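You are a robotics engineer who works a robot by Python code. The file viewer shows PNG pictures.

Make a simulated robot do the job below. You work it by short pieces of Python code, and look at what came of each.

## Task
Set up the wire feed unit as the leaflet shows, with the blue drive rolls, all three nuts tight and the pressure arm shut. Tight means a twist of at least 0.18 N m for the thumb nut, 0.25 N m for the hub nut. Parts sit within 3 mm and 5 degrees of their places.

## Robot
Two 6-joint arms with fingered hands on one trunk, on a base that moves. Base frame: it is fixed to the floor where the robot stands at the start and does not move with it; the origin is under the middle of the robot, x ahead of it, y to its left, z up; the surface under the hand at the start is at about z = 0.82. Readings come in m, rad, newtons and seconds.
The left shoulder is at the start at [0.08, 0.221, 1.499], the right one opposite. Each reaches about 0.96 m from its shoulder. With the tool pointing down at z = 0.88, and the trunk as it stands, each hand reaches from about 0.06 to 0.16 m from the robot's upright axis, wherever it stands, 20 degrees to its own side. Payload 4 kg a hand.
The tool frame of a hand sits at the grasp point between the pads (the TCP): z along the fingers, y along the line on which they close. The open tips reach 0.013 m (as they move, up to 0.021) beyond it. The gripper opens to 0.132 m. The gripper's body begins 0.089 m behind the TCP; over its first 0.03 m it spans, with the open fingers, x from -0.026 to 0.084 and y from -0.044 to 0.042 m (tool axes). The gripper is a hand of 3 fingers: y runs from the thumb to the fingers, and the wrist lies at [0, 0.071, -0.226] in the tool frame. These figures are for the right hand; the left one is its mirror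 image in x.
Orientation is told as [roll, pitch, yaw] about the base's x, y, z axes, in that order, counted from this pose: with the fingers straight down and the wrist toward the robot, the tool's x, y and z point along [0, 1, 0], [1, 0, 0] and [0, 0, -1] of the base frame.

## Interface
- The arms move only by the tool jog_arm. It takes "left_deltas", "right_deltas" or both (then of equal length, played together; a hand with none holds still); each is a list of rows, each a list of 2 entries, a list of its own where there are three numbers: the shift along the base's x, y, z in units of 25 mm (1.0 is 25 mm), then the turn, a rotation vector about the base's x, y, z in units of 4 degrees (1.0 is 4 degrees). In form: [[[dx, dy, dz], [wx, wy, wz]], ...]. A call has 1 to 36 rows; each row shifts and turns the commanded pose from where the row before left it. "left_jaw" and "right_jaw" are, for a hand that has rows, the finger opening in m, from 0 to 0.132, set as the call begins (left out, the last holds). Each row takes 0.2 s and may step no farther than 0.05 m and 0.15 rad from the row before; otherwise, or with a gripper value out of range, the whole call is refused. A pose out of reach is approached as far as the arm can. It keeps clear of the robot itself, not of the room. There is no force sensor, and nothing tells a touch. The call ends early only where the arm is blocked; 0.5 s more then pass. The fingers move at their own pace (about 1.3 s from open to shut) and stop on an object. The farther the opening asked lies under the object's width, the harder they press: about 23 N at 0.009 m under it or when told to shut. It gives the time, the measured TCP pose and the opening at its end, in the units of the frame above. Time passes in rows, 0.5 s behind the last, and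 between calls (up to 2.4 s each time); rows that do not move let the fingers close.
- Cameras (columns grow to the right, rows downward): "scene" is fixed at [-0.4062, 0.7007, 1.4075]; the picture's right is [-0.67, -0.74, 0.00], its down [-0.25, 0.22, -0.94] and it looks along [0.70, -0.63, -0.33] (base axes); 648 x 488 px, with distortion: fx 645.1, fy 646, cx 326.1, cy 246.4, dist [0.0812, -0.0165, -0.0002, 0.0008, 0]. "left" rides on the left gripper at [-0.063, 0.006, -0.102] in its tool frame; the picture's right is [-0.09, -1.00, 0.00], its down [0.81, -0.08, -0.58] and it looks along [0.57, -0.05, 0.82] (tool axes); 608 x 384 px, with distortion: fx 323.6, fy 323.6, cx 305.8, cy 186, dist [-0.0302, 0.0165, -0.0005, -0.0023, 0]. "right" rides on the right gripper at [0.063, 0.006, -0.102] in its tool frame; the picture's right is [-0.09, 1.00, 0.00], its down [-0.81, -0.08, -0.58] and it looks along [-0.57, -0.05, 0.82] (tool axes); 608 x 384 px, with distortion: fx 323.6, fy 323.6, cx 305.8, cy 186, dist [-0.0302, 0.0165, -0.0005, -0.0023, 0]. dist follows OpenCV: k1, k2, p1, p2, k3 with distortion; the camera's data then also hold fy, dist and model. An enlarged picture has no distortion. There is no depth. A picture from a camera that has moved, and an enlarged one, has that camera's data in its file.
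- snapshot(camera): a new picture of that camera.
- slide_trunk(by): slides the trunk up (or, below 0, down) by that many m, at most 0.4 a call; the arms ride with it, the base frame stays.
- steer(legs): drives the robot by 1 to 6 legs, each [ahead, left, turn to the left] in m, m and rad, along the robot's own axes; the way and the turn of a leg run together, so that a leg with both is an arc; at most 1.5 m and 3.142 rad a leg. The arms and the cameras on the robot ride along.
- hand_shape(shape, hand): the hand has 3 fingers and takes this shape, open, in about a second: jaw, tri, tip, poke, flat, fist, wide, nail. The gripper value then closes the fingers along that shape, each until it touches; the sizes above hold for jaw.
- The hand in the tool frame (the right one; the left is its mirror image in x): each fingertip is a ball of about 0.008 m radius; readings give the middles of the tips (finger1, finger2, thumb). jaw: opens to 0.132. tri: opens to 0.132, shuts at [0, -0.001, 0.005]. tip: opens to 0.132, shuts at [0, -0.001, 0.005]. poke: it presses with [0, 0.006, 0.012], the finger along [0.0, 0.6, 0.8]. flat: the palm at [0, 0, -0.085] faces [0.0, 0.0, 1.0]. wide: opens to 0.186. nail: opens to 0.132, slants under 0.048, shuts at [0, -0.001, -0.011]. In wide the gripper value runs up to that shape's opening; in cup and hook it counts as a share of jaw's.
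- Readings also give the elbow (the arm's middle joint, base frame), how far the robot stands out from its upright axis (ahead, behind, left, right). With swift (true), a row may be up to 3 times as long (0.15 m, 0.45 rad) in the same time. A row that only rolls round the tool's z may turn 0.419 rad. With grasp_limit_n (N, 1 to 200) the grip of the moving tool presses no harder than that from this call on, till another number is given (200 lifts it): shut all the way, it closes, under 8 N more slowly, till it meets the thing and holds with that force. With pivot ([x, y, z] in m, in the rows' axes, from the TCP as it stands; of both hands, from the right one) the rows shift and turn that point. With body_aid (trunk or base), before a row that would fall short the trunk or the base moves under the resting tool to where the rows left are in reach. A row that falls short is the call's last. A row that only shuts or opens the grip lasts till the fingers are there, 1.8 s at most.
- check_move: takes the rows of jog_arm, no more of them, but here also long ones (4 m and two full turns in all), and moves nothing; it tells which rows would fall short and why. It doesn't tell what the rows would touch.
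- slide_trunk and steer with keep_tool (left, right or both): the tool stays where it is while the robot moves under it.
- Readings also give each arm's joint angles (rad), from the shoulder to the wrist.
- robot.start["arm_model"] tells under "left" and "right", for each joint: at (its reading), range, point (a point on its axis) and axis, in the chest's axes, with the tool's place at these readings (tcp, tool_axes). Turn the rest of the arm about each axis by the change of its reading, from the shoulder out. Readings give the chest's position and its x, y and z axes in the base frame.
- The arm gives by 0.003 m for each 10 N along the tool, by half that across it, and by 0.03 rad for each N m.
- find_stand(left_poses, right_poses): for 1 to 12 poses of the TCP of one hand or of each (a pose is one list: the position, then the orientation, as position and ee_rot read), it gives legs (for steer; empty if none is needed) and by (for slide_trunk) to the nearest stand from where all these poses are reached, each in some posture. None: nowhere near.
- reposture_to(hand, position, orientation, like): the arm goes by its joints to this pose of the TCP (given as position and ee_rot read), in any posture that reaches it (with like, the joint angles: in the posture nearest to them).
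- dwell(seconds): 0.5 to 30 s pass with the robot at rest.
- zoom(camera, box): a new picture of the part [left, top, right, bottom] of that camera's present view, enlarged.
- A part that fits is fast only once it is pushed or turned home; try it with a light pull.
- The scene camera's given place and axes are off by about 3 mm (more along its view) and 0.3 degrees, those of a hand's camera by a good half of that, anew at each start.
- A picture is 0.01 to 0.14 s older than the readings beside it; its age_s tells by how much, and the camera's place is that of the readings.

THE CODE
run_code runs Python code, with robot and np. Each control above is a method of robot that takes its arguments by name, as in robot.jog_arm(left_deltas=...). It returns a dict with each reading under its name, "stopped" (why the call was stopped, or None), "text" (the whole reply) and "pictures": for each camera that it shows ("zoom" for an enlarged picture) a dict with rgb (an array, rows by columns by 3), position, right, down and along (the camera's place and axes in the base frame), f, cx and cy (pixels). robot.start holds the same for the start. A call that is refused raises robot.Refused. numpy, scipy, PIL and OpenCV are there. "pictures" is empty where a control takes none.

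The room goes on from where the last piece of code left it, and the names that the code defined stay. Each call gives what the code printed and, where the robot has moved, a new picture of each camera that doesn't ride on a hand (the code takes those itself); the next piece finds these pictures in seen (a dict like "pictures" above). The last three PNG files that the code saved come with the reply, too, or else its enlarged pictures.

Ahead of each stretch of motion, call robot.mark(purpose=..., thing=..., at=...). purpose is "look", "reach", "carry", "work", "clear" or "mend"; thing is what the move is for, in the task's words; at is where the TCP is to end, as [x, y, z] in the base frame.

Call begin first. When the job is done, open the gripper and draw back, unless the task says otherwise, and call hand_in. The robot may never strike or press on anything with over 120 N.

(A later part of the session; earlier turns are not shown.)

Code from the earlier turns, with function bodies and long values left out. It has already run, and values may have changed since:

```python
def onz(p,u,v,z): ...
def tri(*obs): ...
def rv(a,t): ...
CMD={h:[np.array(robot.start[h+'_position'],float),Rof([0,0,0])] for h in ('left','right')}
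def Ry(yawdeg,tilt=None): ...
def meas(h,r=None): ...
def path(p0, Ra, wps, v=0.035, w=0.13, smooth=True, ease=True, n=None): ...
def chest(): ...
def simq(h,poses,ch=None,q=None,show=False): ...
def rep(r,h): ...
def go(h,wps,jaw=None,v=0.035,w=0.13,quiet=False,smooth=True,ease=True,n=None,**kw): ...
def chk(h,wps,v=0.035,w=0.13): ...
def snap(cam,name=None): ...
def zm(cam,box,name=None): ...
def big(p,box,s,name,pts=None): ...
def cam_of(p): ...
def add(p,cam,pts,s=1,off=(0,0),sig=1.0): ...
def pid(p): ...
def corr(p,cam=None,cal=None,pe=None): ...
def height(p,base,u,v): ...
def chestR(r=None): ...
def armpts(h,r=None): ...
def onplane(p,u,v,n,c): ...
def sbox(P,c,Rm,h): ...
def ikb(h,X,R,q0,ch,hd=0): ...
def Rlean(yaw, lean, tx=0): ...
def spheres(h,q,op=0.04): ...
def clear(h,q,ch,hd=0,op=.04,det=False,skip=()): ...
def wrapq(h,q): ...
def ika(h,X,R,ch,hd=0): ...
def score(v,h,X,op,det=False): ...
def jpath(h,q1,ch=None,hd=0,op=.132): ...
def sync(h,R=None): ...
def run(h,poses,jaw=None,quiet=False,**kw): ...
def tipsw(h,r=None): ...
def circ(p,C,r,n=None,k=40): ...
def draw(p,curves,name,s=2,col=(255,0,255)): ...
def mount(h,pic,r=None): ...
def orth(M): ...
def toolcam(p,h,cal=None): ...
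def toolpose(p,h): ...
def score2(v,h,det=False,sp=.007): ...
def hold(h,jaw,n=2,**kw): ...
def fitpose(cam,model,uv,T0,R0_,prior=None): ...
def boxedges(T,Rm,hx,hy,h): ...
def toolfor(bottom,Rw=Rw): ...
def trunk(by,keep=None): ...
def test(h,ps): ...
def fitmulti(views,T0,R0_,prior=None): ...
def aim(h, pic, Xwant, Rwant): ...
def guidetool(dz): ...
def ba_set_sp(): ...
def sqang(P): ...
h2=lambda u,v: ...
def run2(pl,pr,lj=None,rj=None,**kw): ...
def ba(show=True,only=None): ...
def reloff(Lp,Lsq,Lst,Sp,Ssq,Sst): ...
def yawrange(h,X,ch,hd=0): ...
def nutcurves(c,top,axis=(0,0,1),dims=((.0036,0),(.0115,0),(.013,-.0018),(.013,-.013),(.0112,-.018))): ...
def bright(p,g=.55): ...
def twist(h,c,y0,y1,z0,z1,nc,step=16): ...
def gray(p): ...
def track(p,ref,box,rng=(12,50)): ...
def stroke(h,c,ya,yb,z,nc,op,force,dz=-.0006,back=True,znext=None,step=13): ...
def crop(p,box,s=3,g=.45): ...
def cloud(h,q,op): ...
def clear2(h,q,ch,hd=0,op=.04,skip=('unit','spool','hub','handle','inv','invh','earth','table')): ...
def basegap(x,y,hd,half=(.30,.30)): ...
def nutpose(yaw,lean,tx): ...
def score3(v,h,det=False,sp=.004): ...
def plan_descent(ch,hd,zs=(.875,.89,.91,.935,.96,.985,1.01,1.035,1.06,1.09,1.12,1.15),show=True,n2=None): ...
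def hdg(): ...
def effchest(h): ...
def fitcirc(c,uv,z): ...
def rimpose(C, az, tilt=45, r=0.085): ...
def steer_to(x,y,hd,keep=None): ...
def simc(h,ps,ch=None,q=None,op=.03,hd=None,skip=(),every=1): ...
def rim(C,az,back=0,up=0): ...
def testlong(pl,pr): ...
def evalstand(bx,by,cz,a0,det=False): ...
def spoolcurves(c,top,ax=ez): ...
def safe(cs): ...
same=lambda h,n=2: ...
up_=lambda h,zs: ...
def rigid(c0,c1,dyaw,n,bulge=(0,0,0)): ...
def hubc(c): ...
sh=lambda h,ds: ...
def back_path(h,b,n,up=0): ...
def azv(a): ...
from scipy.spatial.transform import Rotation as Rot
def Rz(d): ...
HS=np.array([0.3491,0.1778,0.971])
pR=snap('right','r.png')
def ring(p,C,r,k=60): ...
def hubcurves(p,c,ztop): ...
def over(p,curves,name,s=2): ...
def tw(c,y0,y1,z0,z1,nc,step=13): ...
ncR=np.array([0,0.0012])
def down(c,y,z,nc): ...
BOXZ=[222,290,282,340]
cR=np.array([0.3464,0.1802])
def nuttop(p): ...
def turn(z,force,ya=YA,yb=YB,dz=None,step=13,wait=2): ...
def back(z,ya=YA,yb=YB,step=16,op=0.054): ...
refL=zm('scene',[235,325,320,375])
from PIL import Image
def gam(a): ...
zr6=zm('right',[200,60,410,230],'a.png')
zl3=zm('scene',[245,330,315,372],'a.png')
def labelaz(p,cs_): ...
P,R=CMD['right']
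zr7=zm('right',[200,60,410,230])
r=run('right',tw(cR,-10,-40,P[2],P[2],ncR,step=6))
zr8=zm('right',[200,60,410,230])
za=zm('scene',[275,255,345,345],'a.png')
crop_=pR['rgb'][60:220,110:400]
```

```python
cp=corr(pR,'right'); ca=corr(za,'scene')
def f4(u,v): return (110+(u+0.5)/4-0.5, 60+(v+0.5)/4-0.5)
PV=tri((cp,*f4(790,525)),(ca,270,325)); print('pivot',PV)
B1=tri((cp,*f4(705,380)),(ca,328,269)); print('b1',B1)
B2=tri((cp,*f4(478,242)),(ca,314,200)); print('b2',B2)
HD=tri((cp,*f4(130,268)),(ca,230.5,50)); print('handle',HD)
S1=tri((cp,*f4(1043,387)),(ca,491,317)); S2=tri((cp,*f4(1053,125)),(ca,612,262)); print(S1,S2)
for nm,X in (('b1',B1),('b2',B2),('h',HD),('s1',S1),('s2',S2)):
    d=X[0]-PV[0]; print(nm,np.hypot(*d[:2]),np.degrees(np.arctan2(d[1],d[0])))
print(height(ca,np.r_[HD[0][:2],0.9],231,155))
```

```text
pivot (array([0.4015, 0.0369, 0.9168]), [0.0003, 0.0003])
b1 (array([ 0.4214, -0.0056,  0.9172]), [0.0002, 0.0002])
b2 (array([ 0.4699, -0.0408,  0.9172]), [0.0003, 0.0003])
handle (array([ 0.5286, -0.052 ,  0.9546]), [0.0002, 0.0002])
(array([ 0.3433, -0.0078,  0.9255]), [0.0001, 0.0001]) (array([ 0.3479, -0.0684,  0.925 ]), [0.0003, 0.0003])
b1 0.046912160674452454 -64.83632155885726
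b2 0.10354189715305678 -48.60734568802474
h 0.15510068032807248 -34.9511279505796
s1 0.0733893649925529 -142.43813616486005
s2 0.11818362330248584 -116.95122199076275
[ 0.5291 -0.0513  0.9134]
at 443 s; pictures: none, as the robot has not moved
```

```python
PVT=PV[0].copy(); HND=HD[0].copy(); RAD=0.1551; A0=-34.95
def RyL(psi,lean): return Rot.from_rotvec([0,-np.radians(lean),0]).as_matrix()@Ry(psi)
P,R=CMD['right']
eR=np.array([0.0015,-0.0015,-0.004])
RH=RyL(-115,8)
pre=np.array([HND[0],HND[1],0.978])-RH@np.array([0,0.002,0.0])-eR
ps1=[(P,R),(P+np.array([0,0,0.002]),R),(P+np.array([0,0,0.014]),R),(P+np.array([0.002,-0.002,0.034]),Ry(-43))]
ps2=path(ps1[-1][0],ps1[-1][1],[(np.array([0.39,0.125,1.035]),Ry(-62)),(np.array([0.49,-0.02,1.02]),RyL(-105,6)),(pre+np.array([-0.003,0.001,0.018]),RH),(pre,RH)],v=0.036)
simc('right',ps1+ps2,op=0.045,every=2)
g=pre.copy(); g[2]=0.947+0.004
def arc(a0,a1,psi0,psi1,z,n,off):
    out=[]
    for i in range(1,n+1):
        t=i/n; t=0.5*t+0.5*(3*t*t-2*t**3); a=a0+(a1-a0)*t
        Rr=RyL(psi0+(psi1-psi0)*t,8)
        p=PVT+RAD*azv(a); p[2]=z
        out.append((p-Rr@np.array([0,0.002,0])-off,Rr))
    return out
sw=arc(A0,-88,-115,-135,0.947,10,eR)
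simc('right',ps1+ps2+[(g,RH)]+sw,op=0.04,every=1) if False else None
print('--'); simc('right',[(g,RH)]+sw,q=np.array([-0.3,0.2,0,1.6,0.3,-1.0,2.4]),op=0.04,every=2,skip=('handle',))
test('right',ps1+ps2+[(g,RH)]+sw)
```

```text
[0.345 0.181 0.981] [-0.87  0.49  1.1   0.7  -1.6   1.57] m 0.41 e 0.0 [(0.0207, 'hub', 'tip'), (0.0307, 'spool', 'tip')]
[0.345 0.181 0.995] [-0.87  0.48  1.15  0.7  -1.63  1.6 ] m 0.38 e 0.0 [(0.0271, 'hub', 'tip'), (0.0447, 'spool', 'tip')]
[0.356 0.168 1.019] [-0.84  0.45  1.27  0.7  -1.64  1.72] m 0.37 e 0.0 [(0.0416, 'hub', 'tip'), (0.0688, 'spool', 'tip')]
[0.387 0.129 1.033] [-0.75  0.38  1.41  0.68 -1.6   1.89] m 0.4 e 0.0 [(0.0602, 'hub', 'tip'), (0.0827, 'spool', 'tip')]
[0.419 0.083 1.031] [-0.66  0.31  1.52  0.63 -1.52  2.  ] m 0.49 e 0.0 [(0.0807, 'spool', 'tip'), (0.0975, 'hub', 'tip')]
[0.451 0.037 1.026] [-0.57  0.25  1.58  0.58 -1.42  2.1 ] m 0.59 e 0.0 [(0.0811, 'spool', 'tip'), (0.0969, 'handle', 'tip')]
[ 0.483 -0.009  1.021] [-0.48  0.21  1.62  0.51 -1.31  2.2 ] m 0.7 e 0.0 [(0.0652, 'handle', 'tip'), (0.0961, 'unit', 'tip')]
[ 0.523 -0.046  0.996] [-0.4   0.21  1.54  0.46 -1.13  2.28] m 0.72 e 0.0 [(0.0359, 'handle', 'tip'), (0.0473, 'leaf', 'tip')]
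[ 0.528 -0.049  0.982] [-0.39  0.21  1.49  0.48 -1.09  2.25] m 0.75 e 0.0 [(0.0238, 'handle', 'tip'), (0.0369, 'leaf', 'tip')]
--
[ 0.528 -0.049  0.951] [-0.39  0.21  1.4   0.5  -1.01  2.2 ] m 0.8 e 0.0 [(0.0226, 'leaf', 'tip'), (0.0344, 'unit', 'tip')]
[ 0.514 -0.066  0.951] [-0.37  0.15  1.47  0.48 -1.01  2.24] m 0.76 e 0.0 [(0.0263, 'unit', 'tip'), (0.0344, 'leaf', 'tip')]
[ 0.49  -0.087  0.951] [-0.36  0.06  1.58  0.45 -0.99  2.32] m 0.69 e 0.0 [(0.0247, 'unit', 'tip'), (0.0551, 'leaf', 'tip')]
[ 0.459 -0.104  0.951] [-0.35 -0.04  1.7   0.4  -0.97  2.41] m 0.59 e 0.0 [(0.0245, 'unit', 'tip'), (0.0815, 'leaf', 'tip')]
[ 0.428 -0.113  0.951] [-0.37 -0.13  1.79  0.34 -0.93  2.52] m 0.48 e 0.0 [(0.0244, 'unit', 'tip'), (0.1075, 'leaf', 'tip')]
[ 0.407 -0.115  0.951] [-0.4  -0.19  1.85  0.28 -0.9   2.62] m 0.39 e 0.0 [(0.0243, 'unit', 'tip'), (0.1233, 'table', 'tip')]
27 every row is in reach
at 443 s; pictures: scene
```

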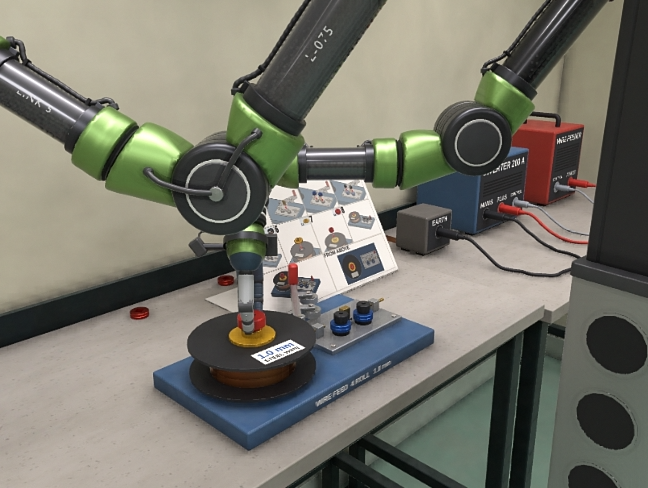

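```python
robot.mark(purpose='clear',thing='red hub nut',at=[0.349,0.178,1.01])
r=run('right',ps1,jaw=0.054)
robot.mark(purpose='reach',thing='pressure arm',at=[float(HND[0]),float(HND[1]),0.947])
r=run('right',ps2,jaw=0.04)
pR2=snap('right','a.png')
zs=zm('scene',[255,225,335,300],'b.png')
zl3=zm('scene',[215,295,320,375],'c.png')
```

```text
t=445.0 right p=[0.3483 0.1764 1.0105] rpy=[  0.11  -0.06 -43.14] open=0.0531 errmm=[ 0.8 -2.6 -4.2] erot=[ 0.04 -0.12 -0.14] stop=None chest=[-0.0357, -0.0587, 1.554] q=[-0.869  0.464  1.22   0.696 -1.632  1.667]
t=447.9 right p=[ 0.5296 -0.0486  0.9781] rpy=[   7.28    3.09 -115.05] open=0.04 errmm=[ 1.7  0.  -4. ] erot=[-0.26  0.1  -0.26] stop=None chest=[-0.0364, -0.0591, 1.5557] q=[-0.398  0.213  1.475  0.468 -1.073  2.251]
at 448 s; pictures: scene, a.png, b.png, c.png
```

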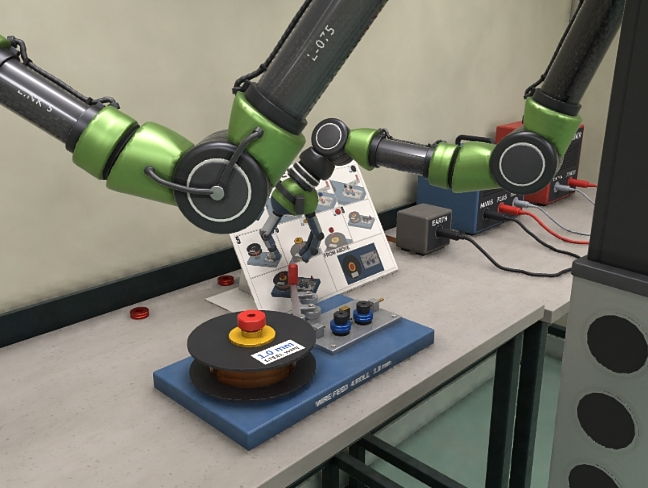

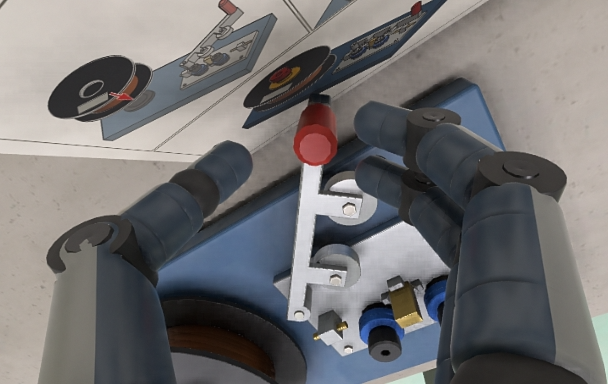

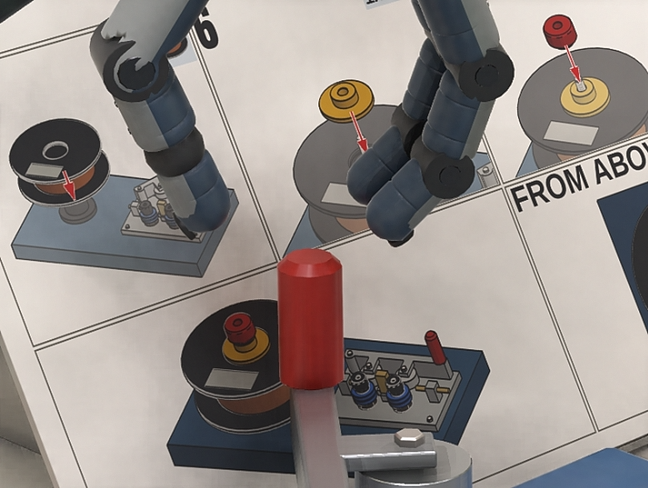

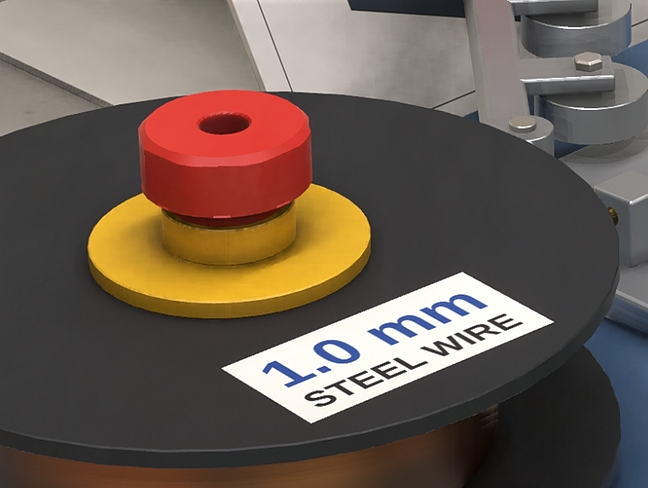

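```python
print(labelaz(zl3,[(221,368),(463,272),(554,322),(311,424)]))
zr=zm('right',[270,100,360,180],'a.png')
c2=corr(pR2,'right')
Hh=tri((c2,314.5,149.5),(corr(zs,'scene'),310,256)); print(Hh)
print(onz(c2,300.5,315,0.9168))
tp,tR=toolpose(pR2,'right'); print(tp, meas('right')[0])
```

```text
(np.float64(179.30763449719032), np.float64(269.79024146925906), array([0.2814, 0.1786, 0.9435]))
(array([ 0.5264, -0.0502,  0.9555]), [0.0, 0.0])
[0.4004 0.0357 0.9168]
[ 0.5298 -0.0492  0.9771] [ 0.5296 -0.0486  0.9781]
at 448 s; pictures: a.png
```

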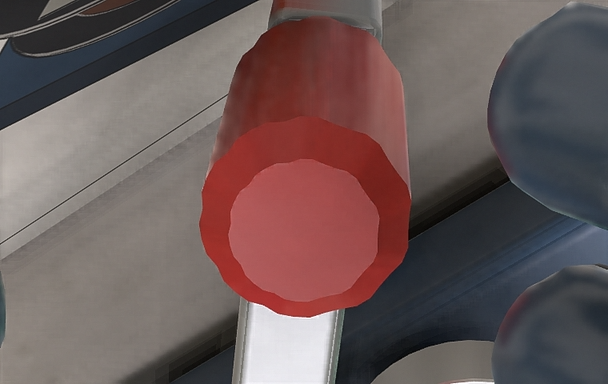

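```python
P,R=CMD['right']
g=P+np.array([-0.0029,0.001,-0.031])
r=run('right',[(P+np.array([-0.002,0.0007,-0.008]),R),(P+np.array([-0.0029,0.001,-0.021]),R),(g,R)])
r=hold('right',0.004,3,grasp_limit_n=12)
print(r['right_fingertips'])
pR2=snap('right','a.png')
zs=zm('scene',[255,235,335,310],'b.png')
```

```text
t=449.0 right p=[ 0.5253 -0.0478  0.9475] rpy=[   7.33    3.09 -115.22] open=0.04 errmm=[ 0.3 -0.2 -3.6] erot=[-0.28  0.05 -0.44] stop=None chest=[-0.0365, -0.0592, 1.5557] q=[-0.4    0.209  1.391  0.49  -0.991  2.206]
t=451.0 right p=[ 0.5261 -0.0481  0.9462] rpy=[   7.28    3.04 -115.05] open=0.0133 errmm=[ 1.1 -0.5 -4.9] erot=[-0.31  0.13 -0.26] stop=None chest=[-0.0363, -0.0592, 1.5556] q=[-0.4    0.209  1.389  0.49  -0.991  2.204]
[[0.0119, 0.0121, 0.004], [-0.0116, 0.014, 0.0058], [0.0, -0.0149, 0.0034]]
at 451 s; pictures: scene, a.png, b.png
```

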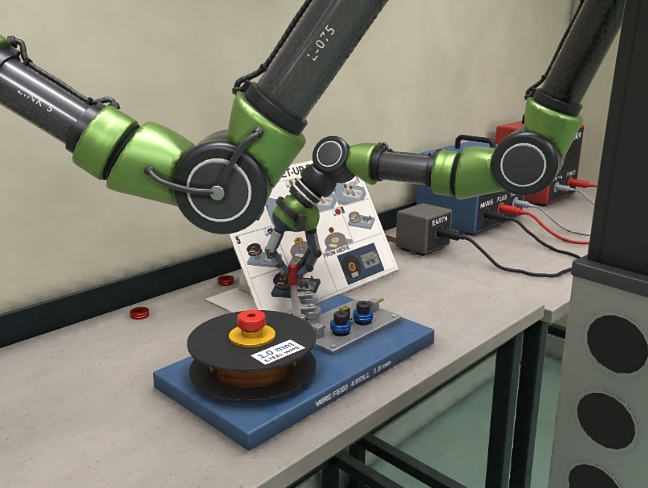

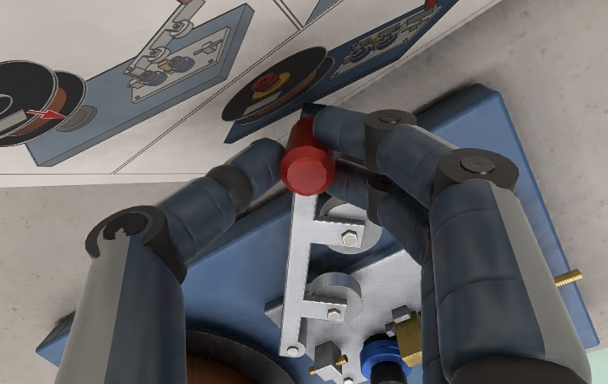

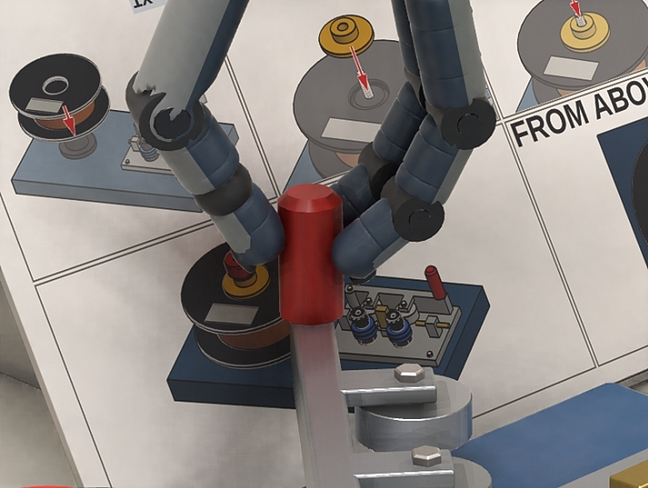

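```python
P,R=CMD['right']
hc=np.array([0,0.002,0.0047])
Hc=P+R@hc
RAD=0.1545; A0=-34.8
PVc=Hc-RAD*azv(A0)
def arc2(a0,a1,psi0,psi1,n,ease=True):
    out=[]
    for i in range(1,n+1):
        t=i/n
        if ease: t=0.4*t+0.6*(3*t*t-2*t**3)
        Rr=RyL(psi0+(psi1-psi0)*t,8)
        out.append((PVc+RAD*azv(a0+(a1-a0)*t)-Rr@hc,Rr))
    return out
sw=arc2(A0,-84.5,-115,-150,12)
print(sw[-1][0]); 
robot.mark(purpose='work',thing='pressure arm',at=[0.412,-0.116,0.946])
r=run('right',sw)
print(r['right_fingertips'])
pR2=snap('right','a.png')
zs=zm('scene',[295,265,405,350],'b.png')
```

```text
[ 0.4138 -0.1141  0.9512]
t=453.9 right p=[ 0.4147 -0.1154  0.9468] rpy=[   3.72    6.7  -150.17] open=0.012 errmm=[ 0.9 -1.3 -4.4] erot=[ 0.14  0.34 -0.38] stop=None chest=[-0.0372, -0.0574, 1.5555] q=[-0.447 -0.182  1.815  0.024 -0.815  3.021]
[[0.0113, 0.0107, 0.0043], [-0.0117, 0.0127, 0.0048], [-0.0005, -0.0144, 0.0041]]
at 454 s; pictures: scene, a.png, b.png
```

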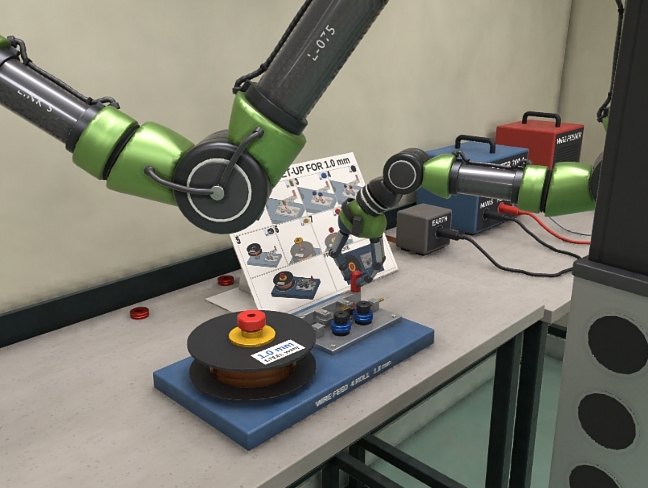

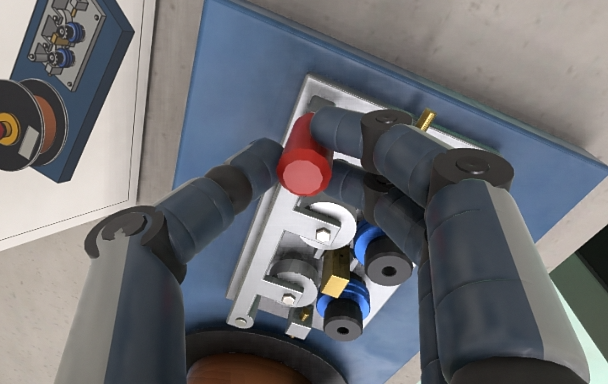

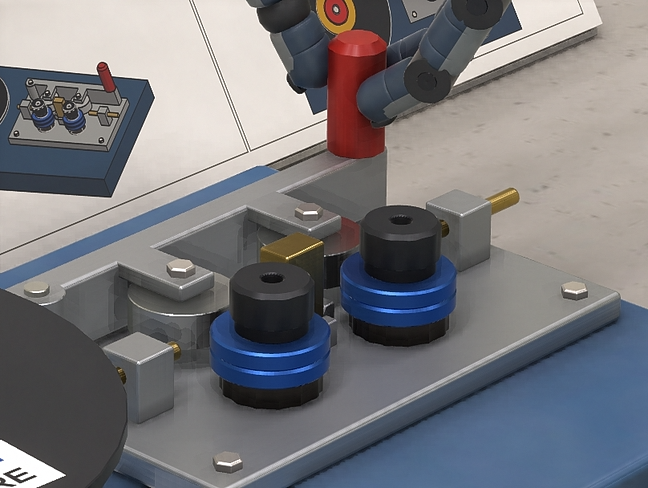

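```python
zr=zm('right',[215,180,435,350],'a.png')
zr_b=zm('right',[260,85,360,165],'b.png')
c2=corr(pR2,'right'); cs=corr(zs,'scene')
PV2=tri((c2,243.5,322.5),(cs,36,287)); b1=tri((c2,289.5,299.5),(cs,181,266)); b2=tri((c2,323.5,235),(cs,309,211))
s1=tri((c2,342.5,330),(cs,272,278)); s2=tri((c2,392,271.5),(cs,400,220)); hd=tri((c2,303,178),(cs,357,36))
for nm,X in (('pv',PV2),('b1',b1),('b2',b2),('h',hd),('s1',s1),('s2',s2)):
    d=X[0]-PV2[0]; print(nm,X,np.hypot(*d[:2]),np.degrees(np.arctan2(d[1],d[0])))
for a,b in ((b1,b2),(s1,s2),(s1,b1),(s2,b2)):
    d=b[0]-a[0]; print(np.hypot(*d[:2]),np.degrees(np.arctan2(d[1],d[0])))
```

```text
pv (array([0.3999, 0.0375, 0.9171]), [0.0005, 0.0005]) 0.0 0.0
b1 (array([ 0.3813, -0.0053,  0.9175]), [0.0001, 0.0001]) 0.04666835022622997 -113.37725443933644
b2 (array([ 0.3861, -0.065 ,  0.9168]), [0.0003, 0.0003]) 0.10342394413812751 -97.64981064238098
h (array([ 0.4161, -0.1158,  0.9554]), [0.0002, 0.0002]) 0.15416217328212617 -83.93444386745523
s1 (array([ 0.3431, -0.0077,  0.926 ]), [0.0005, 0.0005]) 0.07254705053473591 -141.45497888710665
s2 (array([ 0.3461, -0.0674,  0.9259]), [0.0006, 0.0006]) 0.11789657231973924 -117.11830636205345
0.05985478748327132 -85.44864166292743
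0.059804950416684634 -87.12495259936405
0.03829650429019981 3.5461750652786117
0.040047055828216944 3.482181015406517
at 454 s; pictures: a.png, b.png
```

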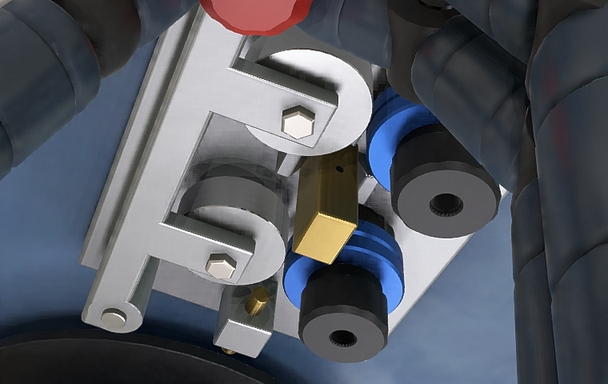

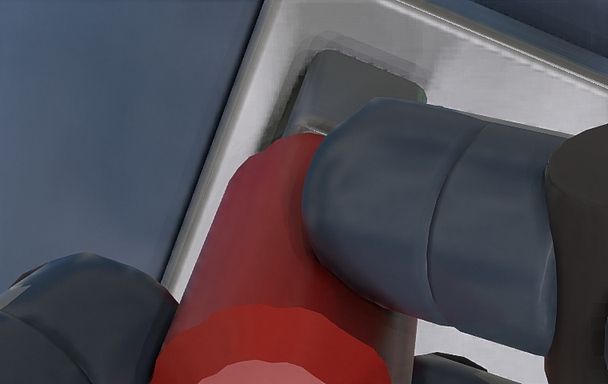

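```python
r=run('right',arc2(-84.5,-87.8,-150,-147,3,ease=False))
print(r['right_fingertips'])
pR3=snap('right')
zs2=zm('scene',[295,265,405,350],'b.png')
zr=zm('right',[215,180,435,350],'a.png')
print(track(zs2,zs,(330,28,384,70),rng=(30,20)), track(zs2,zs,(290,200,330,225),rng=(30,20)))
```

```text
t=454.9 right p=[ 0.4121 -0.1162  0.9467] rpy=[   4.76    7.1  -147.36] open=0.0122 errmm=[ 7.2 -1.6 -4.5] erot=[-0.1  -0.54 -0.67] stop=None chest=[-0.0331, -0.0599, 1.5552] q=[-0.454 -0.202  1.834  0.049 -0.806  2.962]
[[0.0122, 0.01, 0.004], [-0.0126, 0.0092, 0.004], [0.0008, -0.0166, 0.0045]]
Traceback (most recent call last):
  File "code181", line 6, in <module>
    print(track(zs2,zs,(330,28,384,70),rng=(30,20)), track(zs2,zs,(290,200,330,225),rng=(30,20)))
          ~~~~~^^^^^^^^^^^^^^^^^^^^^^^^^^^^^^^^^^^^
  File "code79", line 5, in track
    m=cv2.matchTemplate(I,T,cv2.TM_CCOEFF_NORMED); j,i=np.unravel_index(m.argmax(),m.shape)
cv2.error: OpenCV(4.12.0) /io/opencv/modules/imgproc/src/templmatch.cpp:1179: error: (-215:Assertion failed) _img.size().height <= _templ.size().height && _img.size().width <= _templ.size().width in function 'matchTemplate'
at 455 s; pictures: scene, b.png, a.png
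```

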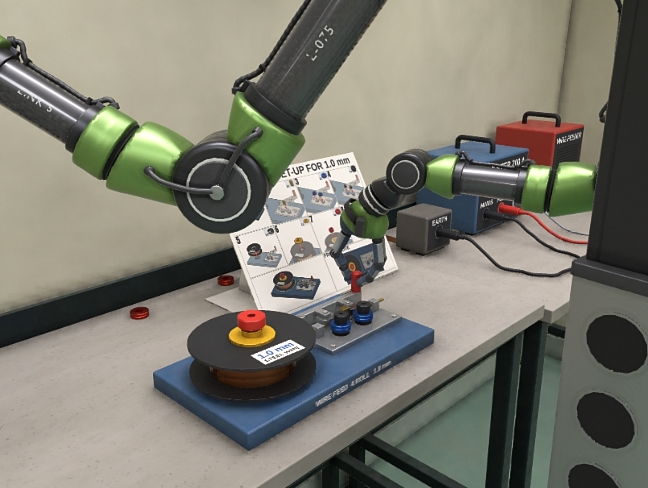

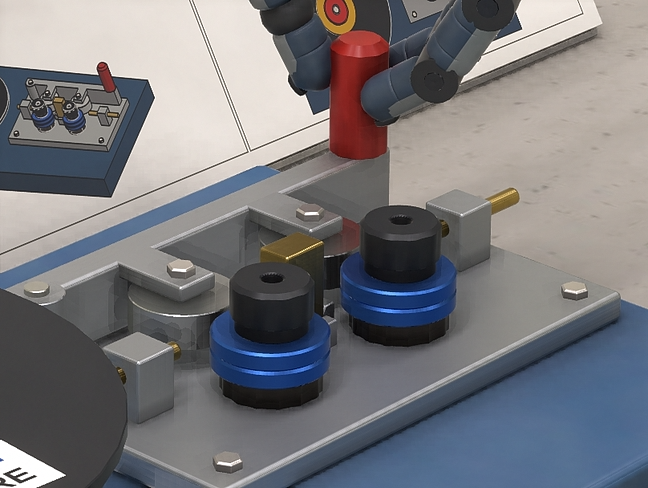

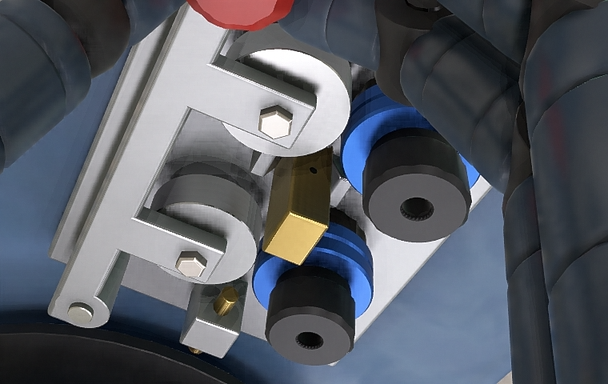

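```python
za=zm('right',[215,170,335,345]); zb=zm('right',[275,195,385,290]); zc=zm('right',[260,250,370,345])
for z,nm in ((za,'a.png'),(zb,'b.png'),(zc,'c.png')):
    Image.fromarray(z['rgb']).resize((1216,768),Image.BICUBIC).save(nm)
```

```text
at 455 s; pictures: a.png, b.png, c.png
```

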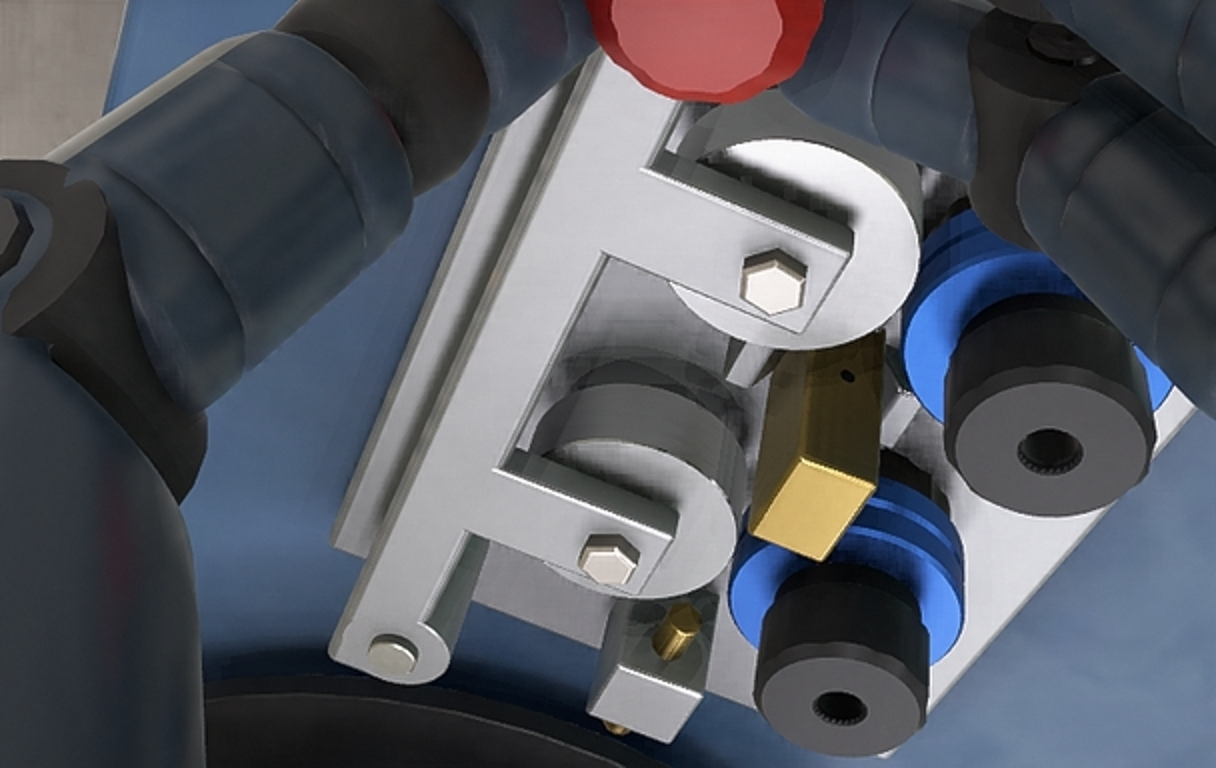

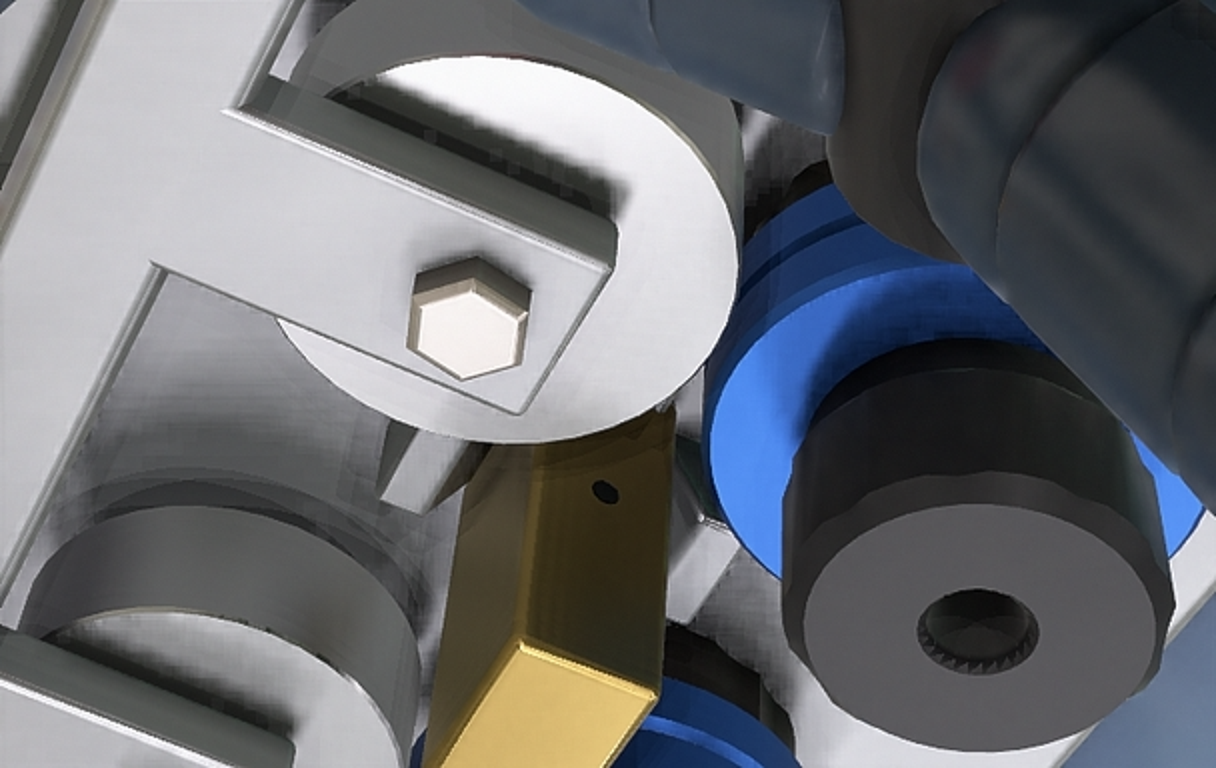

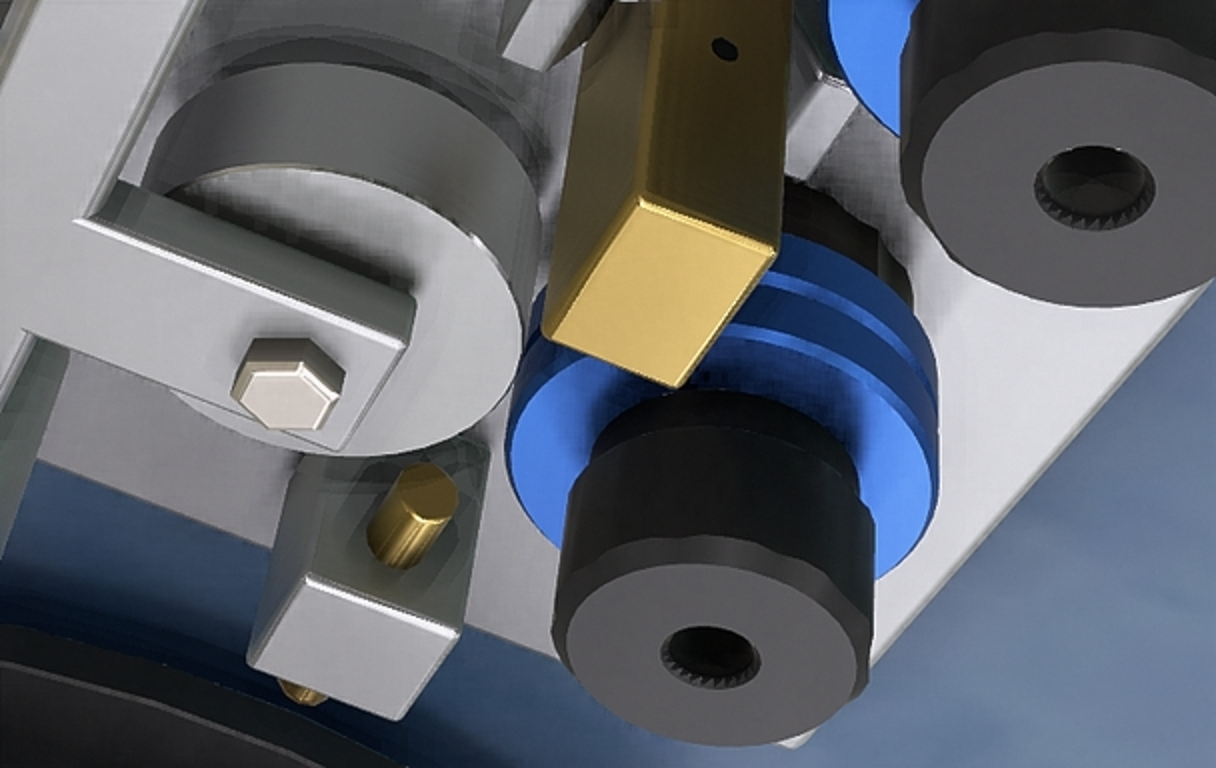

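```python
ca=corr(za,'right')
def P2(c,u,v,z): return onz(c,(u+0.5)/2-0.5,(v+0.5)/2-0.5,z)
def azd(a,b): d=b-a; return np.degrees(np.arctan2(d[1],d[0])),np.hypot(*d[:2])
print('lever back edge',azd(P2(ca,335,650,0.9137),P2(ca,600,55,0.9137)))
print('lever front',azd(P2(ca,465,531,0.9137),P2(ca,676,100,0.9137)))
print('plate back edge',azd(P2(ca,333,540,0.8885),P2(ca,503,130,0.8885)))
print('plate left edge',azd(P2(ca,333,545,0.8885),P2(ca,752,708,0.8885)))
print('plate front edge',azd(P2(ca,930,710,0.8885),P2(ca,1195,412,0.8885)))
b1=P2(ca,607,566,0.9172); b2=P2(ca,773,287,0.9172); s1=P2(ca,840,708,0.9255); s2=P2(ca,1050,451,0.9255); pv=P2(ca,392,658,0.917)
print('bolts',azd(b1,b2),'studs',azd(s1,s2),azd(s1,b1),azd(s2,b2))
for nm,c0,pts,z in (('roller2',b2,[(918,255),(790,348),(780,140),(700,318)],0.9075),('roller1',b1,[(736,535),(650,598),(600,438)],0.9075),('blue2',s2,[(906,355),(1010,252),(940,418)],0.9075),('blue1',s1,[(730,600),(963,600),(755,645)],0.9075)):
    print(nm,[round(float(np.linalg.norm(P2(ca,u,v,z)[:2]-c0[:2]))*1000,1) for u,v in pts])
```

```text
lever back edge (np.float64(-85.94688325900013), np.float64(0.13002569390073151))
lever front (np.float64(-85.82788377592556), np.float64(0.08806671600408493))
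plate back edge (np.float64(-85.9863851630014), np.float64(0.10273401167500493))
plate left edge (np.float64(-176.04940055704438), np.float64(0.08531246567355033))
plate front edge (np.float64(-86.11237928362752), np.float64(0.08807658330313599))
bolts (np.float64(-85.94126603518013), np.float64(0.06128003946566051)) studs (np.float64(-85.92110515862962), np.float64(0.06105700185246266)) (np.float64(4.190295873385755), np.float64(0.03907432757733416)) (np.float64(3.8631366221094767), np.float64(0.03905296778117516))
roller2 [18.1, 18.9, 15.9, 18.5]
roller1 [18.2, 19.2, 16.5]
blue2 [18.4, 17.6, 18.9]
blue1 [18.9, 18.2, 19.1]
at 455 s; pictures: none, as the robot has not moved
```

```python
P,R=CMD['right']
ps1=[(P+np.array([0.002,0,0]),R),(P+np.array([0.004,0,0]),R),(P+np.array([0.005,0,0.004]),R),(P+np.array([0.005,0,0.02]),RyL(-146,8))]
ps2=path(ps1[-1][0],ps1[-1][1],[(P+np.array([0.0,-0.008,0.07]),RyL(-138,7)),(np.array([0.36,-0.25,1.12]),RyL(-100,0))],v=0.036)
ps=ps1+ps2
simc('right',ps,op=0.05,every=2,skip=('handle',))
test('right',ps)
```

```text
[ 0.407 -0.115  0.951] [-0.46 -0.21  1.85  0.06 -0.84  2.96] m 0.04 e 0.0 [(0.0235, 'unit', 'tip'), (0.1193, 'leaf', 'tip')]
[ 0.41  -0.115  0.955] [-0.45 -0.2   1.86  0.06 -0.85  2.95] m 0.05 e 0.0 [(0.0275, 'unit', 'tip'), (0.1187, 'leaf', 'tip')]
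[ 0.408 -0.117  0.989] [-0.43 -0.2   1.96  0.13 -0.97  2.85] m 0.15 e 0.0 [(0.062, 'unit', 'tip'), (0.138, 'leaf', 'tip')]
[ 0.396 -0.148  1.041] [-0.29 -0.2   2.12  0.37 -1.25  2.53] m 0.44 e 0.0 [(0.1155, 'unit', 'tip'), (0.1786, 'leaf', 'tip')]
[ 0.38  -0.194  1.076] [-0.1  -0.17  2.21  0.59 -1.58  2.25] m 0.35 e 0.0 [(0.1552, 'unit', 'tip'), (0.2176, 'leaf', 'tip')]
[ 0.364 -0.24   1.112] [ 0.07 -0.1   2.27  0.75 -1.93  2.07] m 0.08 e 0.0 [(0.1977, 'unit', 'tip'), (0.2512, 'leaf', 'cam')]
[ 0.36 -0.25  1.12] [ 0.1  -0.08  2.27  0.79 -2.01  2.04] m -0.0 e 0.0 [(0.2081, 'unit', 'tip'), (0.2565, 'leaf', 'cam')]
12 every row is in reach
at 455 s; pictures: scene
```

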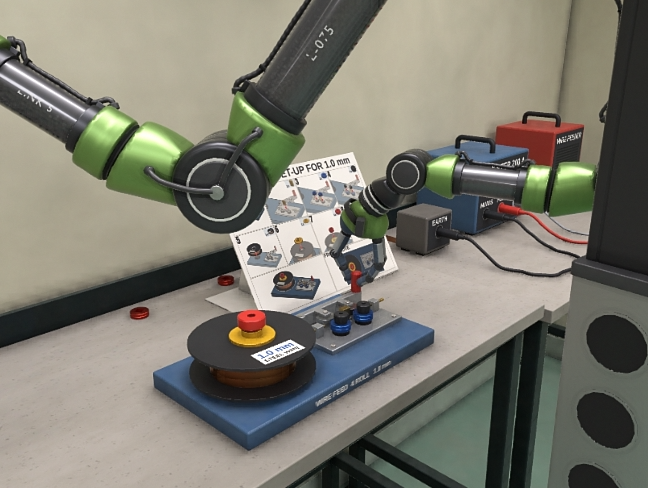

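```python
ps2=path(ps1[-1][0],ps1[-1][1],[(P+np.array([0.0,-0.008,0.07]),RyL(-141,7)),(np.array([0.37,-0.23,1.11]),RyL(-128,2))],v=0.036)
robot.mark(purpose='clear',thing='pressure arm',at=[0.37,-0.23,1.11])
r=run('right',ps1+ps2,jaw=0.056,grasp_limit_n=200)
zs3=zm('scene',[295,265,405,350],'b.png')
pR4=snap('right','a.png')
zall=zm('scene',[140,255,440,455],'c.png')
print(track(zs3,zs2,(290,200,330,225),rng=(10,10)))
```

```text
t=457.7 right p=[ 0.371  -0.2313  1.1049] rpy=[   1.89    0.97 -128.06] open=0.0559 errmm=[ 1.  -1.3 -5.1] erot=[-0.4  -0.09 -0.08] stop=None chest=[-0.0365, -0.0594, 1.5542] q=[-0.01  -0.18   2.316  0.527 -1.616  2.386]
(np.int64(0), -0.7, 0.92)
at 458 s; pictures: scene, b.png, a.png, c.png
```

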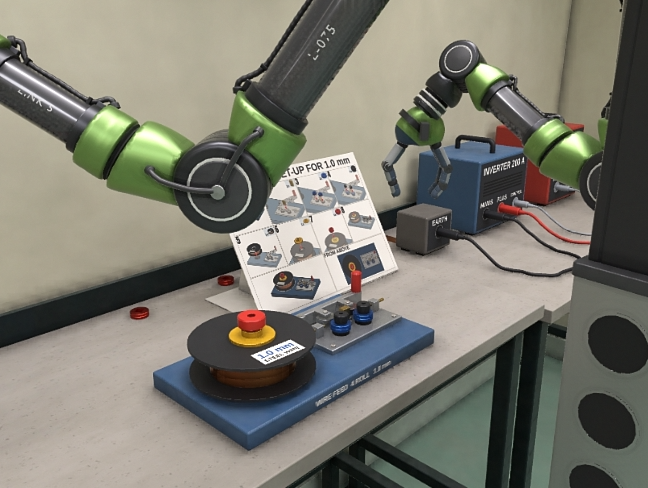

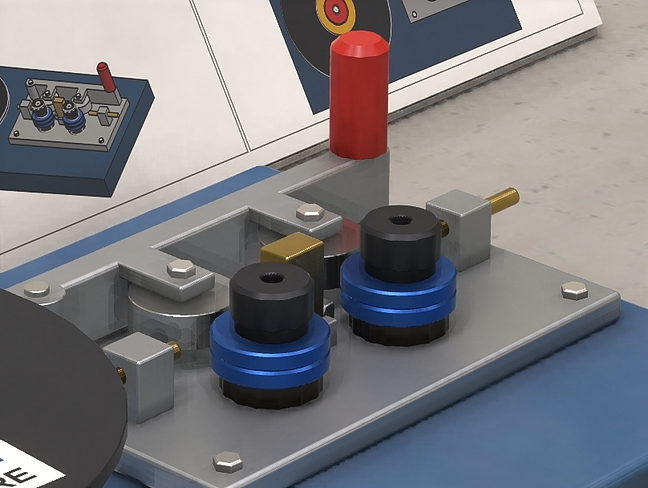

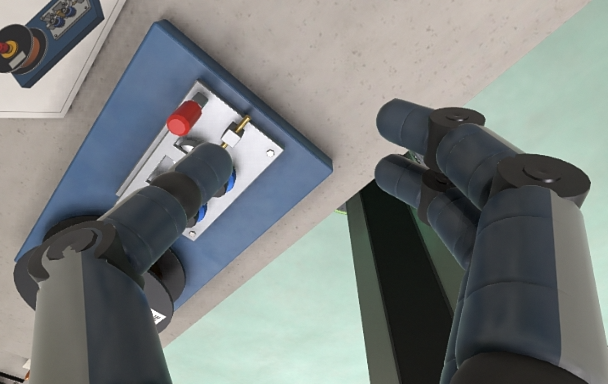

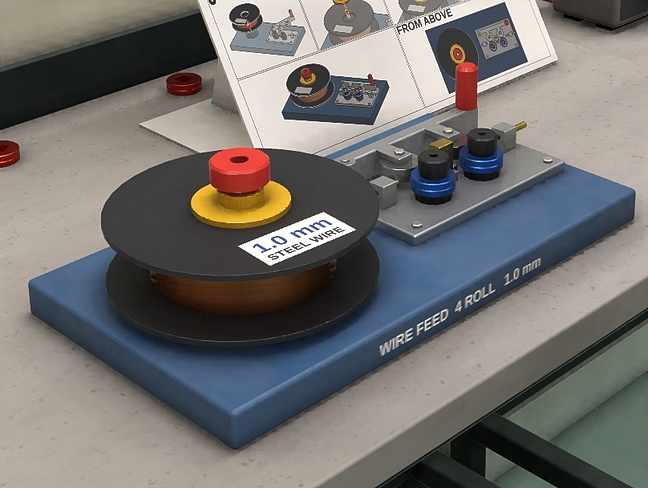

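```python
z1=zm('scene',[228,150,400,315],'a.png')
z2=zm('scene',[266,266,326,304],'b.png')
now=snap('scene')
st=robot.start['pictures']['scene']['rgb']
Image.fromarray(np.hstack([st,now['rgb']])).save('c.png')
```

```text
at 458 s; pictures: a.png, b.png, c.png
```

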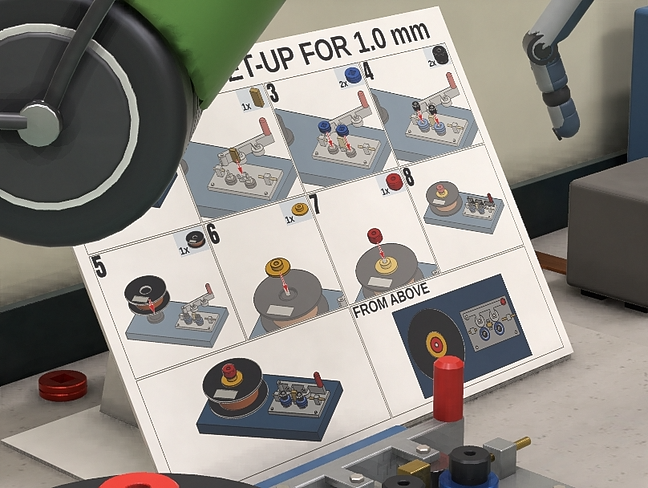

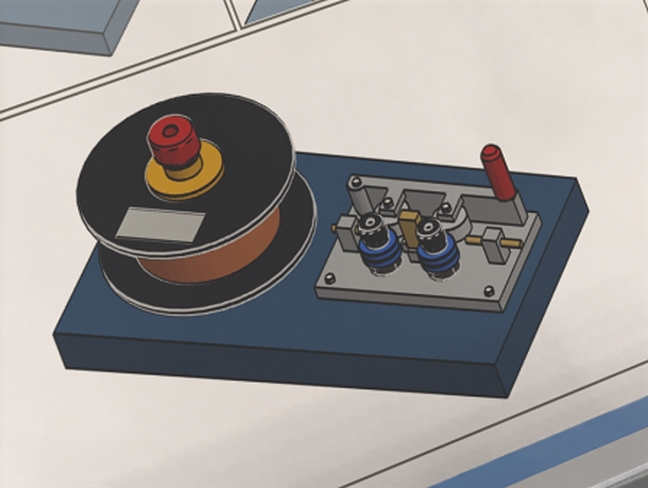

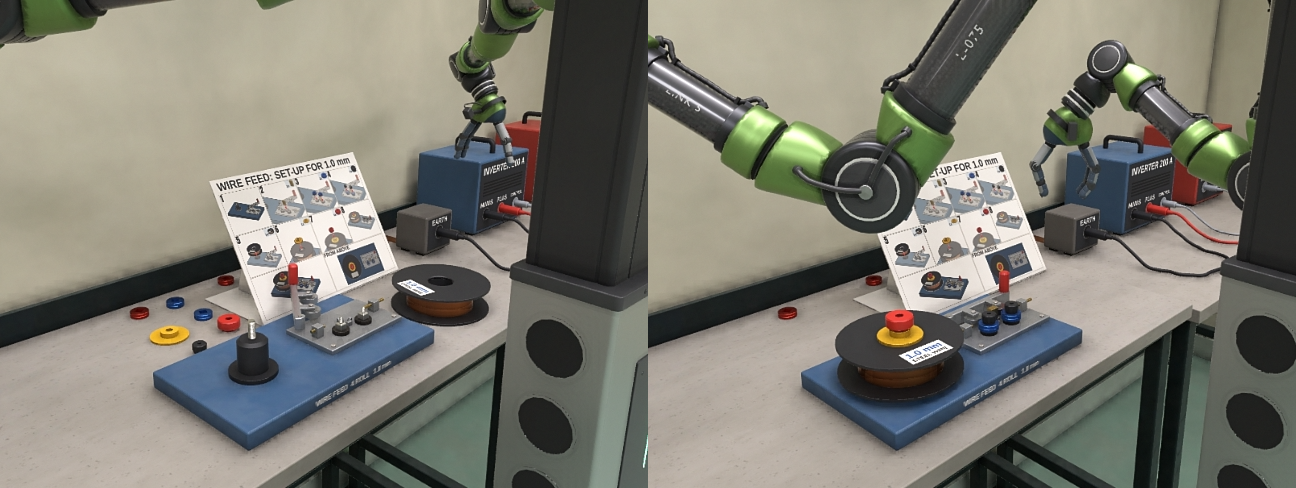

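Request:
hand_in()

```text
Handed in.
```

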